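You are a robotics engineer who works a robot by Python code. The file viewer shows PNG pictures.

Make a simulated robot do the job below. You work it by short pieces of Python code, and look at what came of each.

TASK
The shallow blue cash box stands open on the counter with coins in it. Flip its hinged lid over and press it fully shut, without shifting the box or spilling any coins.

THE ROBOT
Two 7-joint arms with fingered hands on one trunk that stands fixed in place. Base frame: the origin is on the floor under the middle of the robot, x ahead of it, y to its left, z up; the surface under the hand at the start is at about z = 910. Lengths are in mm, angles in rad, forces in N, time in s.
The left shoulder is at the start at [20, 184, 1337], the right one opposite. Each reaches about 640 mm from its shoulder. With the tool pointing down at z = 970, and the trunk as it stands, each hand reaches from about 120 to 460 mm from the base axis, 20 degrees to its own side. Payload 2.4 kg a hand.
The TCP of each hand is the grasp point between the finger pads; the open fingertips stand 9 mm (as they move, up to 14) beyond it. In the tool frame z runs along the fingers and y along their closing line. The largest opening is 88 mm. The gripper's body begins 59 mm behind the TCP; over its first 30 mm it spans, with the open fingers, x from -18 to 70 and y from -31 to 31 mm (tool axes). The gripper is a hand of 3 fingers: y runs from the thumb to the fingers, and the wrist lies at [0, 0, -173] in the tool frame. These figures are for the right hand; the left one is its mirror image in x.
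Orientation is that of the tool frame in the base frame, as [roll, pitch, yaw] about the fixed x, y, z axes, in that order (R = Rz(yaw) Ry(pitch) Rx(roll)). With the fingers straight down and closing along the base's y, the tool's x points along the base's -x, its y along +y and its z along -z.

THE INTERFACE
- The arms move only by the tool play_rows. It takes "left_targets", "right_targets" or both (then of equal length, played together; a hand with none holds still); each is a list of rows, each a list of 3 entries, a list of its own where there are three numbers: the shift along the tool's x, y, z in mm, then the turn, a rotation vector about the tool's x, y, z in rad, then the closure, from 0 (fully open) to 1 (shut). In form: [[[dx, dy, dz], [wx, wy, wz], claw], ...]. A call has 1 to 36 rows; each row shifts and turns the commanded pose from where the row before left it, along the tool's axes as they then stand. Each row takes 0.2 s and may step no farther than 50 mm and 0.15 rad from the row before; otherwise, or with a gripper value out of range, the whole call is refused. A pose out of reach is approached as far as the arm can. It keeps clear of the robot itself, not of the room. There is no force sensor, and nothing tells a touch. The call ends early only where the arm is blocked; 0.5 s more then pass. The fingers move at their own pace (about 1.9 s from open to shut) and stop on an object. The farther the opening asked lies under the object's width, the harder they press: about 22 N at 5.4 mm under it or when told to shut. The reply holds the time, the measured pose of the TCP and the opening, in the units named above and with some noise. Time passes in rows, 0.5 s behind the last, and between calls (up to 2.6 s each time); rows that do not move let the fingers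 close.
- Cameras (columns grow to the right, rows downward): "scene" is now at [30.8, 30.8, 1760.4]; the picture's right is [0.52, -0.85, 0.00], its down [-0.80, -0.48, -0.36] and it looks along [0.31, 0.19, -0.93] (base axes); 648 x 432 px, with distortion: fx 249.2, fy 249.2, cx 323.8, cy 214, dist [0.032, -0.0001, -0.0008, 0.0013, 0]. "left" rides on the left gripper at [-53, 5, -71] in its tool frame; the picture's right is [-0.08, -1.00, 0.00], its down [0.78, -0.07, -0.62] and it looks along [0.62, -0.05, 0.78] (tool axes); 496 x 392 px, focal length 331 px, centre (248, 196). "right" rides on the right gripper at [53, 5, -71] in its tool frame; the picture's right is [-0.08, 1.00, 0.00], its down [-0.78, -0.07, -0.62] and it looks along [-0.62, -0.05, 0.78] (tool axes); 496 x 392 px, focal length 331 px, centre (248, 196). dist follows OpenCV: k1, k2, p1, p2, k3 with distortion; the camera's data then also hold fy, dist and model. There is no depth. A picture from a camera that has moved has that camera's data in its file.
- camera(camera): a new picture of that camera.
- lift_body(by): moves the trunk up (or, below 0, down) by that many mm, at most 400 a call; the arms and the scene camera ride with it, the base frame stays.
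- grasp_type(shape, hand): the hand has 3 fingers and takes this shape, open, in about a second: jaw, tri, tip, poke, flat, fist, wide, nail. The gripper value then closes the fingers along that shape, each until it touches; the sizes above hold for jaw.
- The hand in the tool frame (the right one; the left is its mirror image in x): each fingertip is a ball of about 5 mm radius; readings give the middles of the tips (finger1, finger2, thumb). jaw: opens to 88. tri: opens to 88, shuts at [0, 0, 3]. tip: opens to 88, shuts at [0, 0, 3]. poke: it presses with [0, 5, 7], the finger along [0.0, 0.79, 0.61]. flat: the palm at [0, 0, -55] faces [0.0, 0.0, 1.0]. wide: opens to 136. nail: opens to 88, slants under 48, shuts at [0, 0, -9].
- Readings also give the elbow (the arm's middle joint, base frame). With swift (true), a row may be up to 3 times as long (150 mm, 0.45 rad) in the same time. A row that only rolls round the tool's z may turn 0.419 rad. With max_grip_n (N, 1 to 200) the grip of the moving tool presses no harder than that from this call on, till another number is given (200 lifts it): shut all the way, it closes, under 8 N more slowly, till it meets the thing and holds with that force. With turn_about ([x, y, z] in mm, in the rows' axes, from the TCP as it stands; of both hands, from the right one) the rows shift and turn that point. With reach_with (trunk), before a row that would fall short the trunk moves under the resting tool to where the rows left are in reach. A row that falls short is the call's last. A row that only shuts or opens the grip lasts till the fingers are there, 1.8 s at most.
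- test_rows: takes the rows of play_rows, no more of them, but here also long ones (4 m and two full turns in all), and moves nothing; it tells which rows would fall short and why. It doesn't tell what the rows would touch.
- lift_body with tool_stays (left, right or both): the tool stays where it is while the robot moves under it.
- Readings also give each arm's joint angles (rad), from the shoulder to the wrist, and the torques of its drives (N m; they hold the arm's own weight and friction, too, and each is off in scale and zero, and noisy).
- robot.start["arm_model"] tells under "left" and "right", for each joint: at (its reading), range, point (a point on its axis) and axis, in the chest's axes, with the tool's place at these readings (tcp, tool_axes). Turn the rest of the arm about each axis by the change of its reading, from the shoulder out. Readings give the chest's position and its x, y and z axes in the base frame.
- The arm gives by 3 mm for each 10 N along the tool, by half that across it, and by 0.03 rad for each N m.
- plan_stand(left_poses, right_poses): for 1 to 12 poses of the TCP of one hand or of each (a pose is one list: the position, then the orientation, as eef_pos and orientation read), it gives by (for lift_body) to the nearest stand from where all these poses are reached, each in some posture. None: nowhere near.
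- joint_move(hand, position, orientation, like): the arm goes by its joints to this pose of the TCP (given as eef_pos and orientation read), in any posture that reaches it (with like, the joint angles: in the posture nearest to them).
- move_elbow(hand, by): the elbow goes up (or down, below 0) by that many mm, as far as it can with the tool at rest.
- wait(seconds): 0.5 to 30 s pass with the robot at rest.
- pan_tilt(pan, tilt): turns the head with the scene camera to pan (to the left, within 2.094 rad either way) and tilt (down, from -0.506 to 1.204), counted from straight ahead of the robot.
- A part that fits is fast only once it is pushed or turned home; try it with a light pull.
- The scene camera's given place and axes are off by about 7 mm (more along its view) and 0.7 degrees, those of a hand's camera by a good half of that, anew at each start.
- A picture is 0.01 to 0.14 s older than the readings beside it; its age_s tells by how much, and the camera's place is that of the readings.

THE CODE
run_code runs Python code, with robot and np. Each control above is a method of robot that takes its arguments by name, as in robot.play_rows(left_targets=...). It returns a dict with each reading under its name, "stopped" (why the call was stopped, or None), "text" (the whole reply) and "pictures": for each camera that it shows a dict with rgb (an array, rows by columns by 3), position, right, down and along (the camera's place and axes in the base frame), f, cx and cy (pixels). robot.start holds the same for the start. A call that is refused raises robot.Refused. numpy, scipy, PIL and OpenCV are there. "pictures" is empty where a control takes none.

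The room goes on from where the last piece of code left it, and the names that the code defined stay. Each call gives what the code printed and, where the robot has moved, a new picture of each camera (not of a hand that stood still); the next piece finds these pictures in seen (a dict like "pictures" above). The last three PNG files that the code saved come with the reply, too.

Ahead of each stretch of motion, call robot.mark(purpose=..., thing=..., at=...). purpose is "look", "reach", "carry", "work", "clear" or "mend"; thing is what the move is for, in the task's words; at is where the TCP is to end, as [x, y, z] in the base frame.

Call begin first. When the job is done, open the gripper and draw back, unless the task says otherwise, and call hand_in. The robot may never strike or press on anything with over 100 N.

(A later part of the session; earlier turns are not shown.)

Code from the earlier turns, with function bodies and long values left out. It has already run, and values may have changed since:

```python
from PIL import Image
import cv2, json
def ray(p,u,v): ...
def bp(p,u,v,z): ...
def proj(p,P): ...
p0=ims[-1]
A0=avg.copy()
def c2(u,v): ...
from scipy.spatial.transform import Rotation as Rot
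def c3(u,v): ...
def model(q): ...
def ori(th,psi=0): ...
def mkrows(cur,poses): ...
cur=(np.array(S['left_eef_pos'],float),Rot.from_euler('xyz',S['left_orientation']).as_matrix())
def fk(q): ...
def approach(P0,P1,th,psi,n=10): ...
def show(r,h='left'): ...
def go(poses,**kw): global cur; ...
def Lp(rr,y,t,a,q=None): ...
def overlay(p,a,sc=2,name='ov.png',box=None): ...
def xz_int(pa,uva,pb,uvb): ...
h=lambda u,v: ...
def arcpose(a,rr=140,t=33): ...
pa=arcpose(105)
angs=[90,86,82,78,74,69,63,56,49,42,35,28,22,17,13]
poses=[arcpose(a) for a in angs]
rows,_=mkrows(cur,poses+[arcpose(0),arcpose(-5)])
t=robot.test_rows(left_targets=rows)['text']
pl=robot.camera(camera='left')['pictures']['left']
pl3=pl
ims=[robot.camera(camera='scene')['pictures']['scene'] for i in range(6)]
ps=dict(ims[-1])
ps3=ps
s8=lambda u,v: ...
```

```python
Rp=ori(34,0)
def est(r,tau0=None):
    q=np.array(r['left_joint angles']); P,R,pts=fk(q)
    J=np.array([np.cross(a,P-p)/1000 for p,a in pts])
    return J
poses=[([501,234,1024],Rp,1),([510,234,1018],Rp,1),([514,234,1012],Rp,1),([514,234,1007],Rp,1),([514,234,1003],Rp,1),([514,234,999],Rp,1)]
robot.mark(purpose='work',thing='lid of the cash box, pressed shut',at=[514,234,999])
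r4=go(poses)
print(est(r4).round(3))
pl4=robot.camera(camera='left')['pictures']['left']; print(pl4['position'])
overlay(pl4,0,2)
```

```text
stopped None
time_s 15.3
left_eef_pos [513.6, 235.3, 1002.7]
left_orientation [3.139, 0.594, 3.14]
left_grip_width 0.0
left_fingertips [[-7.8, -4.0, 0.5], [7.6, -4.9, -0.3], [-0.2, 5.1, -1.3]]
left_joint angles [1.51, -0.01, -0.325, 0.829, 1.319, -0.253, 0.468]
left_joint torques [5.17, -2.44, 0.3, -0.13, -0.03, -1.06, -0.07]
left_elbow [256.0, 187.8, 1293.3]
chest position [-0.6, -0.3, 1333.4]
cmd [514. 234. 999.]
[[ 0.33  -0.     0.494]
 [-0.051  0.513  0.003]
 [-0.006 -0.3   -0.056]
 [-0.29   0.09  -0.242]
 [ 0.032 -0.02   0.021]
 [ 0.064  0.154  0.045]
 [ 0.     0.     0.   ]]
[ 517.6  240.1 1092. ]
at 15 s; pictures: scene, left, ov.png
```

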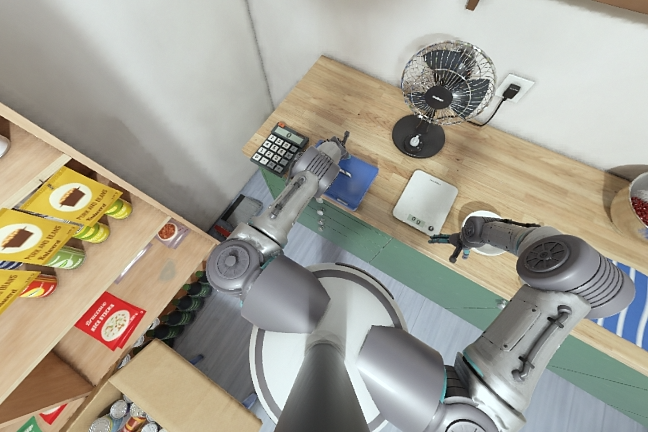

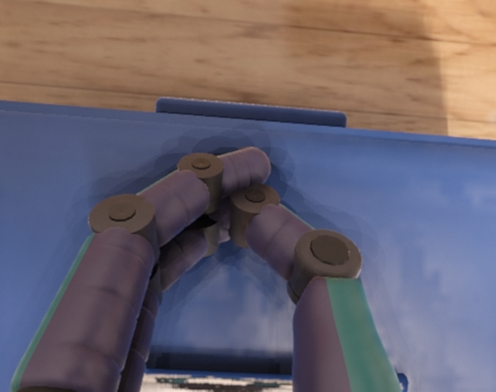

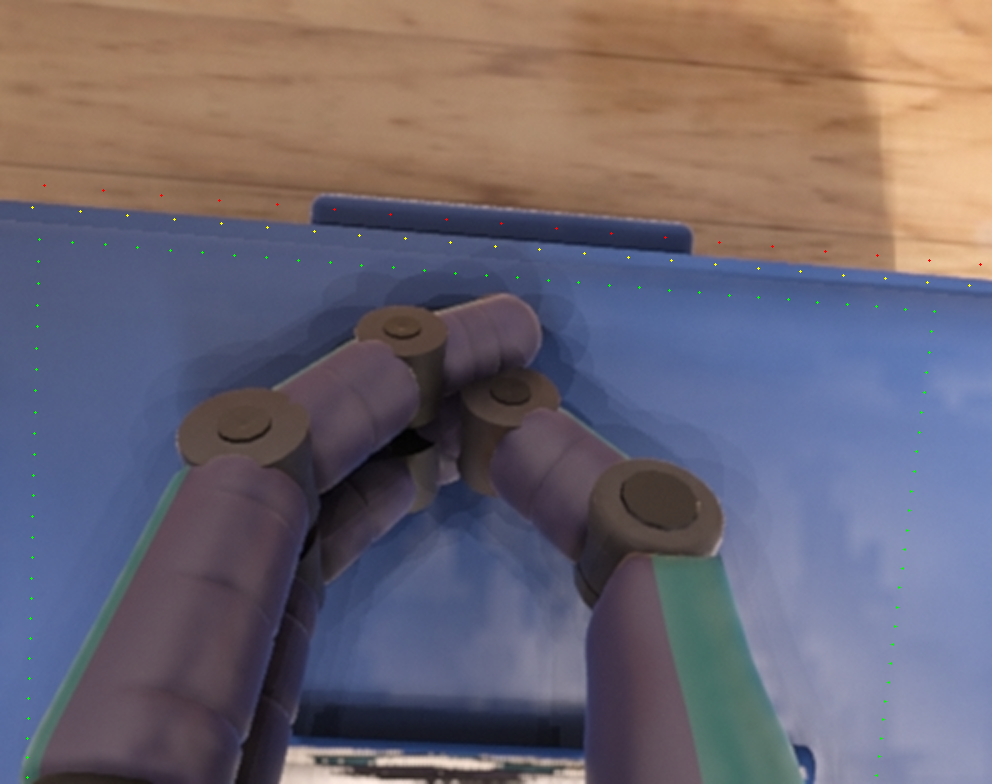

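```python
robot.mark(purpose='work',thing='lid of the cash box, pressed shut',at=[514,234,991])
r5=go([([514,234,z],Rp,1) for z in (996,993,991,991)])
pl5=robot.camera(camera='left')['pictures']['left']; print(pl5['position'])
Image.fromarray(np.vstack([pl4['rgb'][:200],pl5['rgb'][:200]])).resize((992,800),Image.BICUBIC).save('cmp.png')
```

```text
stopped None
time_s 16.6
left_eef_pos [514.8, 238.9, 1001.0]
left_orientation [-3.141, 0.599, -3.137]
left_grip_width 0.0
left_fingertips [[-7.8, -4.0, 0.5], [8.1, -5.5, -3.1], [-0.2, 5.1, -1.3]]
left_joint angles [1.477, -0.009, -0.351, 0.778, 1.304, -0.271, 0.515]
left_joint torques [-5.65, -4.48, 1.65, 3.95, -0.4, -2.98, -0.09]
left_elbow [252.8, 190.3, 1287.0]
chest position [-1.2, -0.4, 1334.1]
cmd [514. 234. 991.]
[ 520.1  242.2 1088.6]
at 17 s; pictures: scene, left, cmp.png
```

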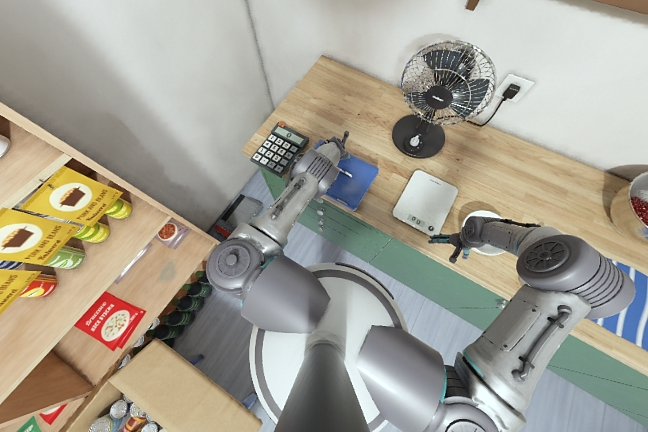

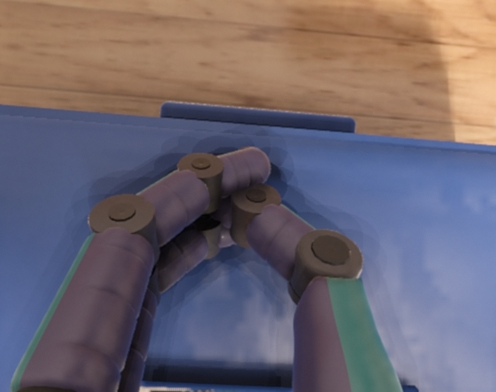

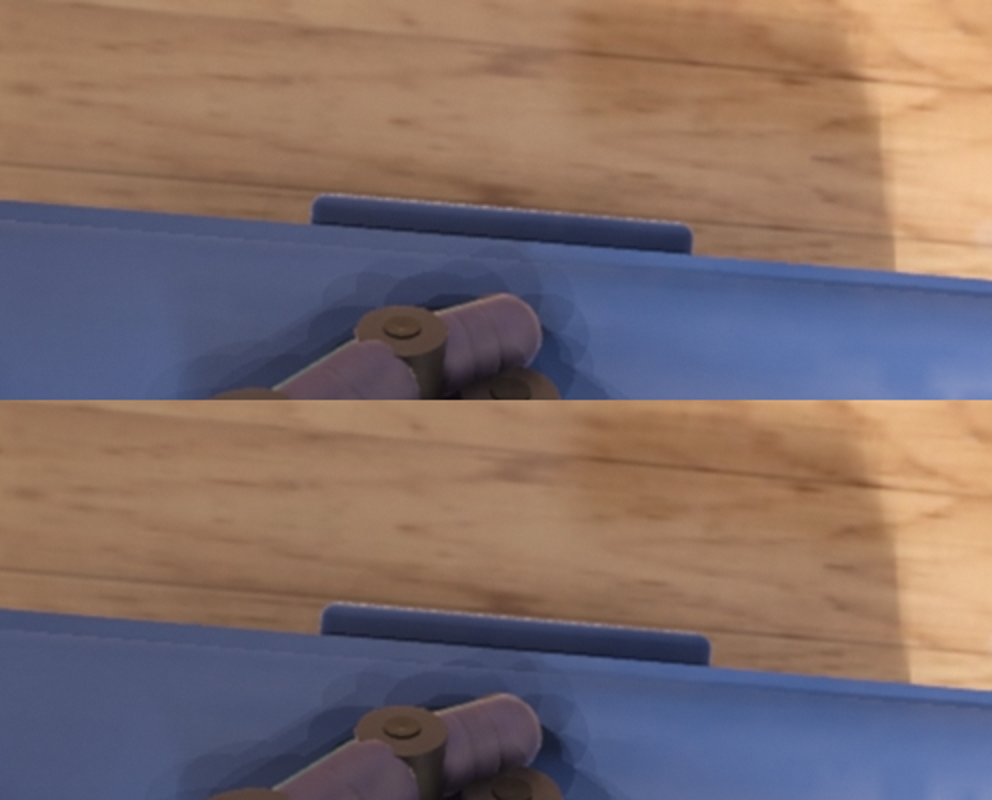

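```python
def scene_avg(n=6):
    ims=[robot.camera(camera='scene')['pictures']['scene'] for i in range(n)]
    p=dict(ims[-1]); p['rgb']=np.mean([i['rgb'].astype(float) for i in ims],0).astype(np.uint8); return p
ps5=scene_avg(4)
pA=dict(p0); pA['rgb']=A0.astype(np.uint8)
from scipy.ndimage import map_coordinates
def blue(p):
    f=p['rgb'].astype(float); return (f[...,2]-f[...,0])/(f.sum(2)+1)
def shift(pa,pb,box):
    x0,y0,x1,y1=box
    a=cv2.cvtColor(pa['rgb'],cv2.COLOR_RGB2GRAY)[y0:y1,x0:x1].astype(np.float32);b=cv2.cvtColor(pb['rgb'],cv2.COLOR_RGB2GRAY)[y0:y1,x0:x1].astype(np.float32)
    w=np.eye(2,3,dtype=np.float32); _,w=cv2.findTransformECC(a,b,w,cv2.MOTION_TRANSLATION); return w[:,2]
def edge(p,A,B,half=4):
    A=np.array(A,float);B=np.array(B,float);d=(B-A)/np.linalg.norm(B-A);n=np.array([d[1],-d[0]])
    s=np.linspace(-half,half,81); prof=np.zeros_like(s); bl=blue(p)
    for t in np.linspace(0,1,30):
        c=A+(B-A)*t; pts=c+s[:,None]*n; prof+=map_coordinates(bl,[pts[:,1],pts[:,0]],order=1)
    prof/=30; m=(prof[:8].mean()+prof[-8:].mean())/2
    i=np.where(np.diff(np.sign(prof-m))!=0)[0][0]
    return s[i]+(m-prof[i])/(prof[i+1]-prof[i])*0.1
for n,p in (('open',pA),('fallen',ps3),('pressed',ps5)):
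    print(n,p['position'],'bg',shift(pA,p,(385,125,460,235)).round(2),'far edge',round(edge(p,(358,158.3),(375,167)),2),'right edge',round(edge(p,(375,176),(362,199)),2))
Image.fromarray(np.hstack([cv2.resize(p['rgb'][140:220,320:390],None,fx=8,fy=8,interpolation=cv2.INTER_LANCZOS4) for p in (pA,ps3,ps5)])).save('cmp.png')
def tri(obs):
    A=np.zeros((3,3));b=np.zeros(3)
    for p,uv in obs:
        r_=ray(p,*uv);M=np.eye(3)-np.outer(r_,r_);A+=M;b+=M@p['position']
    return np.linalg.solve(A,b)
Image.fromarray(np.vstack([cv2.resize(p['rgb'][y:y+50,140:370],None,fx=6,fy=6,interpolation=cv2.INTER_CUBIC) for p,y in ((pl3,40),(pl4,90),(pl5,95))])).save('tab.png')
```

```text
open [  30.8   30.8 1760.4] bg [0. 0.] far edge -2.73 right edge 0.18
fallen [  30.9   30.6 1758.6] bg [ 0.18 -0.28] far edge 0.15 right edge -0.15
pressed [  28.7   30.9 1757.5] bg [ 0.34 -0.46] far edge 0.5 right edge -0.05
at 19 s; pictures: cmp.png, tab.png
```

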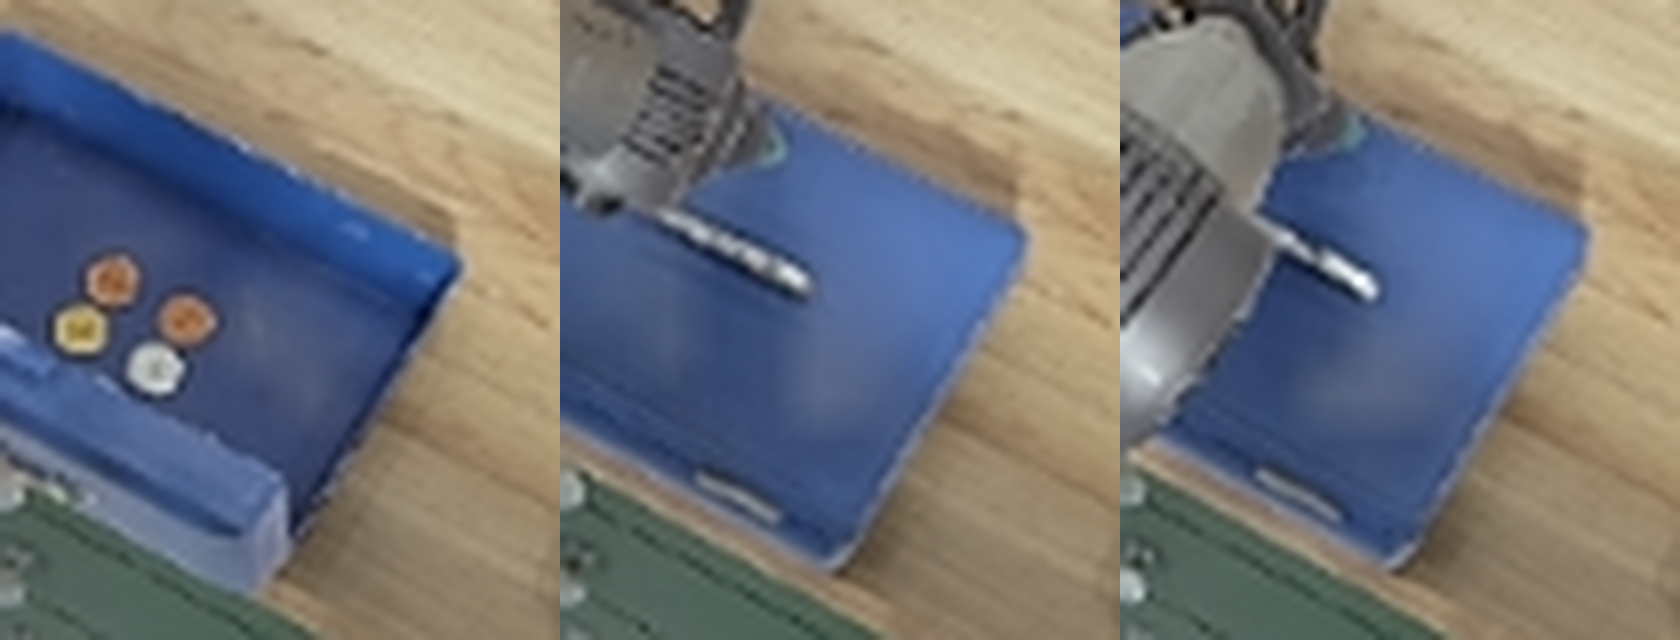

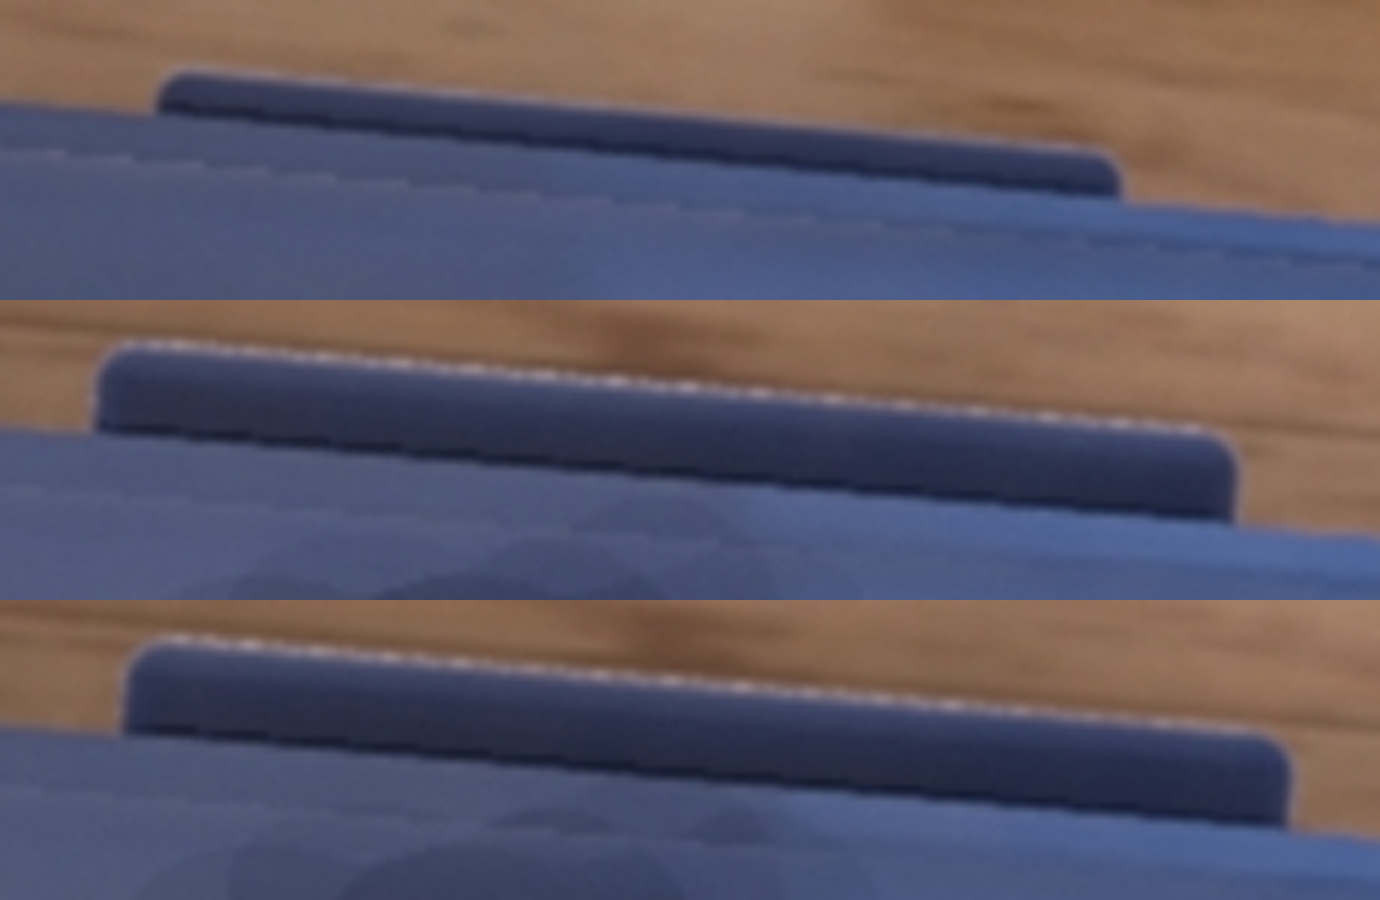

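```python
from scipy.spatial.transform import Slerp
Pe=np.array([410,455,1085.]); Re=Rot.from_euler('x',-12,degrees=True).as_matrix()@ori(45,0)
sl=Slerp([0,1],Rot.from_matrix([Rp,Re]))
poses=[([514,234,1000],Rp,1),([513,234,1014],Rp,1)]
B=[np.array([513,234,1014.]),np.array([508,236,1075.]),np.array([460,340,1090.]),Pe]
for s in (0.12,0.26,0.41,0.56,0.70,0.82,0.92,0.98,1.0):
    P=(1-s)**3*B[0]+3*s*(1-s)**2*B[1]+3*s*s*(1-s)*B[2]+s**3*B[3]
    poses.append((P,sl(s*s*(3-2*s)).as_matrix(),0))
rows,_=mkrows(cur,poses)
print([round(np.linalg.norm(r_[0])) for r_ in rows])
t=robot.test_rows(left_targets=rows)['text']; print(t)
assert 'every row is in reach' in t
robot.mark(purpose='clear',thing='cash box',at=Pe.tolist())
r6=go(poses)
pl6=robot.camera(camera='left')['pictures']['left']
Image.fromarray(pl6['rgb']).resize((1488,1176),Image.BICUBIC).save('side.png')
ps6=scene_avg(4)
Image.fromarray(np.hstack([cv2.resize(p['rgb'][115:225,245:390],None,fx=6,fy=6,interpolation=cv2.INTER_LANCZOS4) for p in (pA,ps6)])).save('cmp.png')
print('bg',shift(pA,ps6,(385,125,460,235)).round(2),'far edge',round(edge(ps6,(358,158.3),(375,167)),2),'right edge',round(edge(ps6,(375,176),(362,199)),2))
```

```text
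[9, 14, 21, 26, 34, 41, 44, 41, 36, 22, 8]
every row is in reach
left fingertips at the last pose, as now bent (base frame): [[416.0, 452.0, 1091.0], [402.0, 449.0, 1083.0], [409.0, 460.0, 1085.0]]
stopped None
time_s 23.8
left_eef_pos [408.5, 456.9, 1083.4]
left_orientation [-2.848, 0.761, -2.941]
left_grip_width 87.8
left_fingertips [[-8.3, 50.2, 3.0], [8.2, 49.1, 3.5], [-0.3, -49.8, 2.1]]
left_joint angles [1.84, 0.752, -0.323, 1.084, 1.449, -0.778, -0.279]
left_joint torques [6.87, -1.82, -0.37, -2.04, 0.17, -0.27, -0.04]
left_elbow [189.9, 354.2, 1356.8]
chest position [1.4, 0.5, 1336.6]
cmd [ 410.  455. 1085.]
bg [-0.    0.04] far edge -0.1 right edge 0.03
at 24 s; pictures: scene, left, side.png, cmp.png
```

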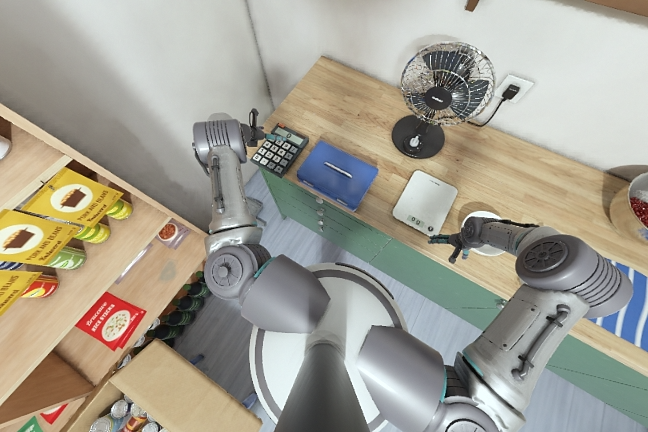

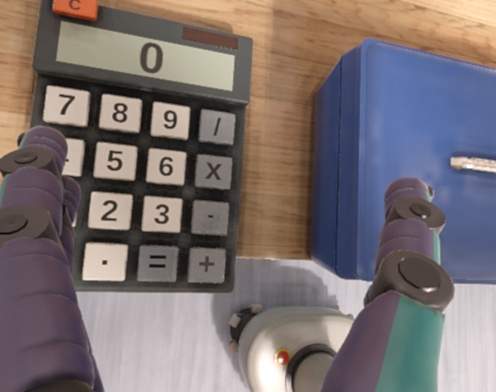

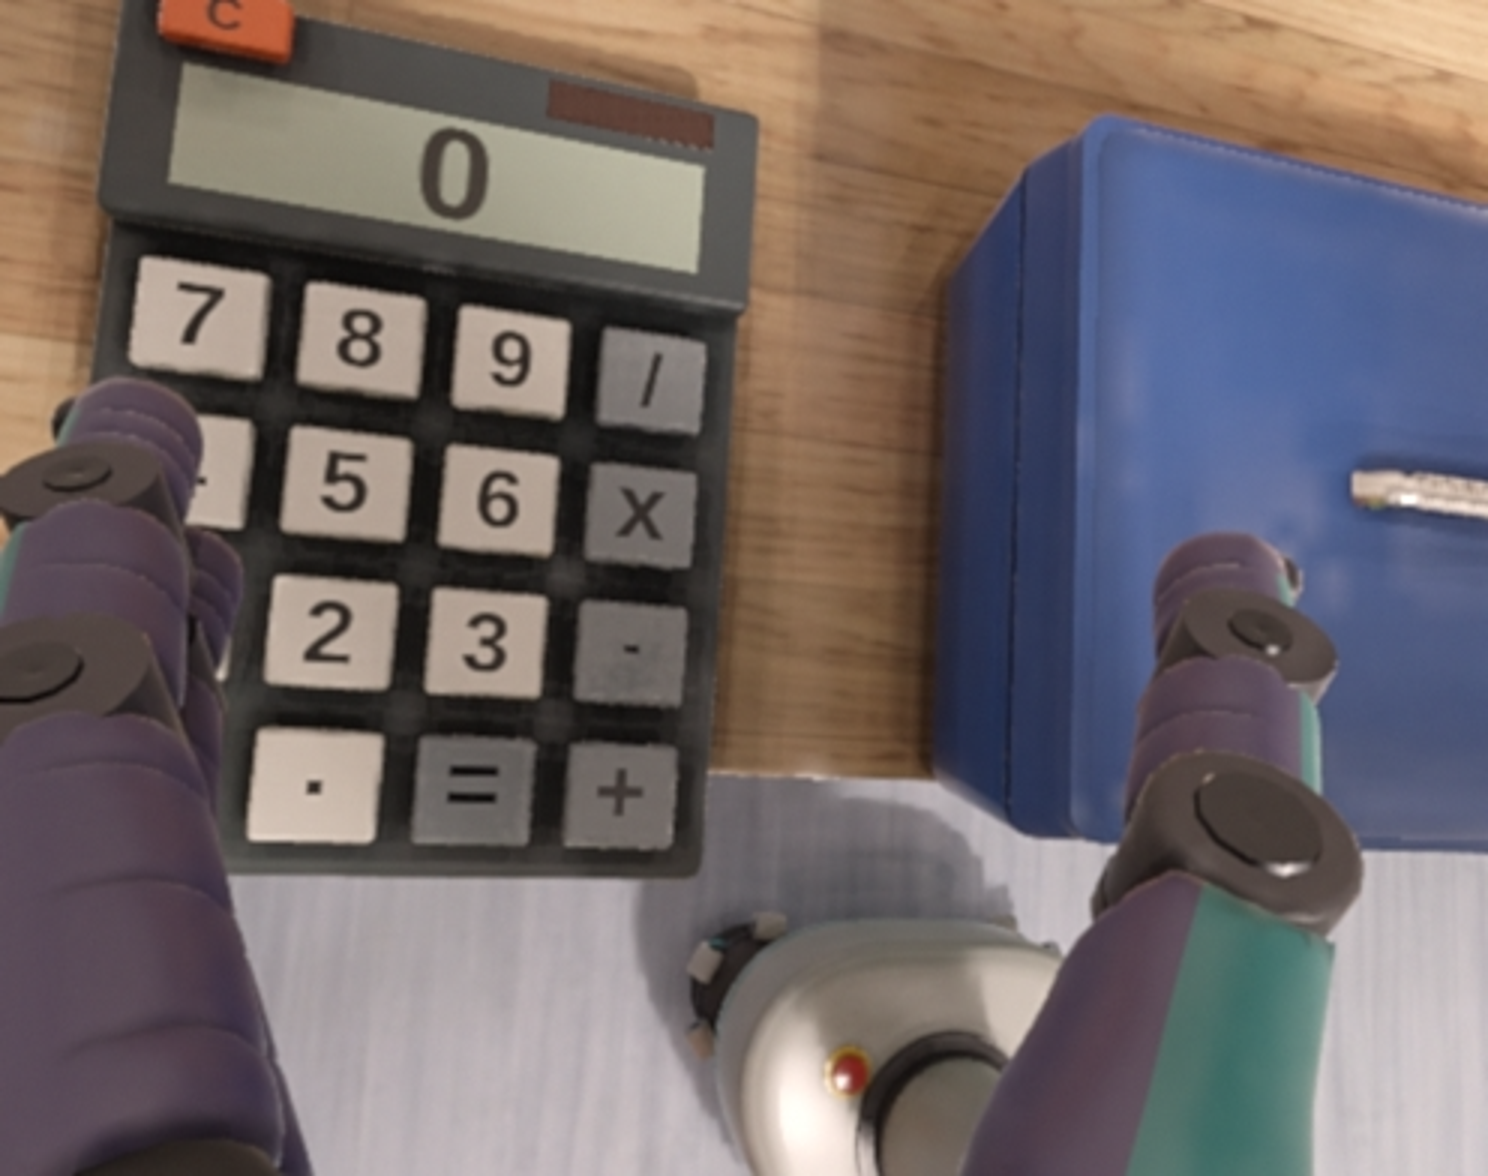

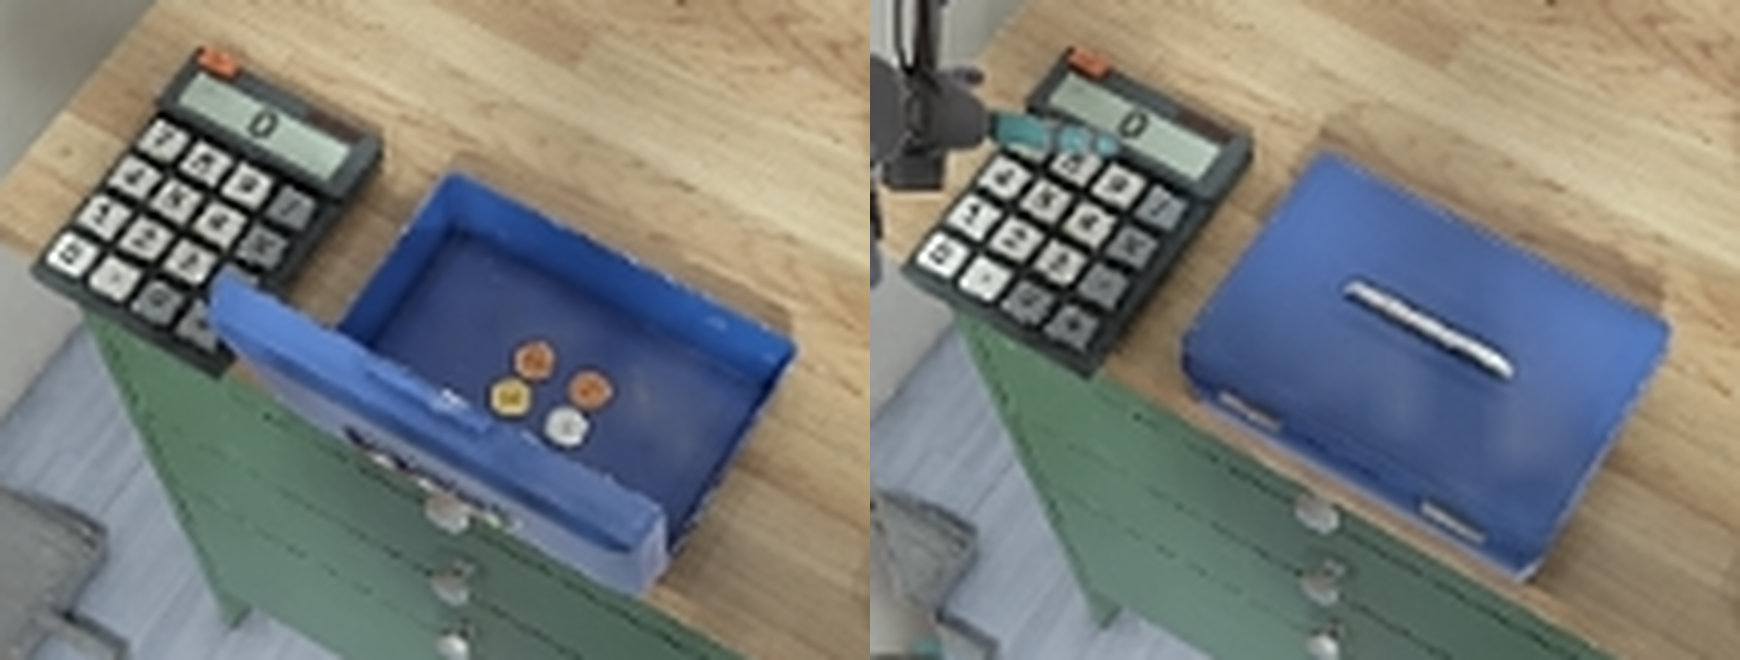

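Request:
hand_in()

```text
Handed in.
```

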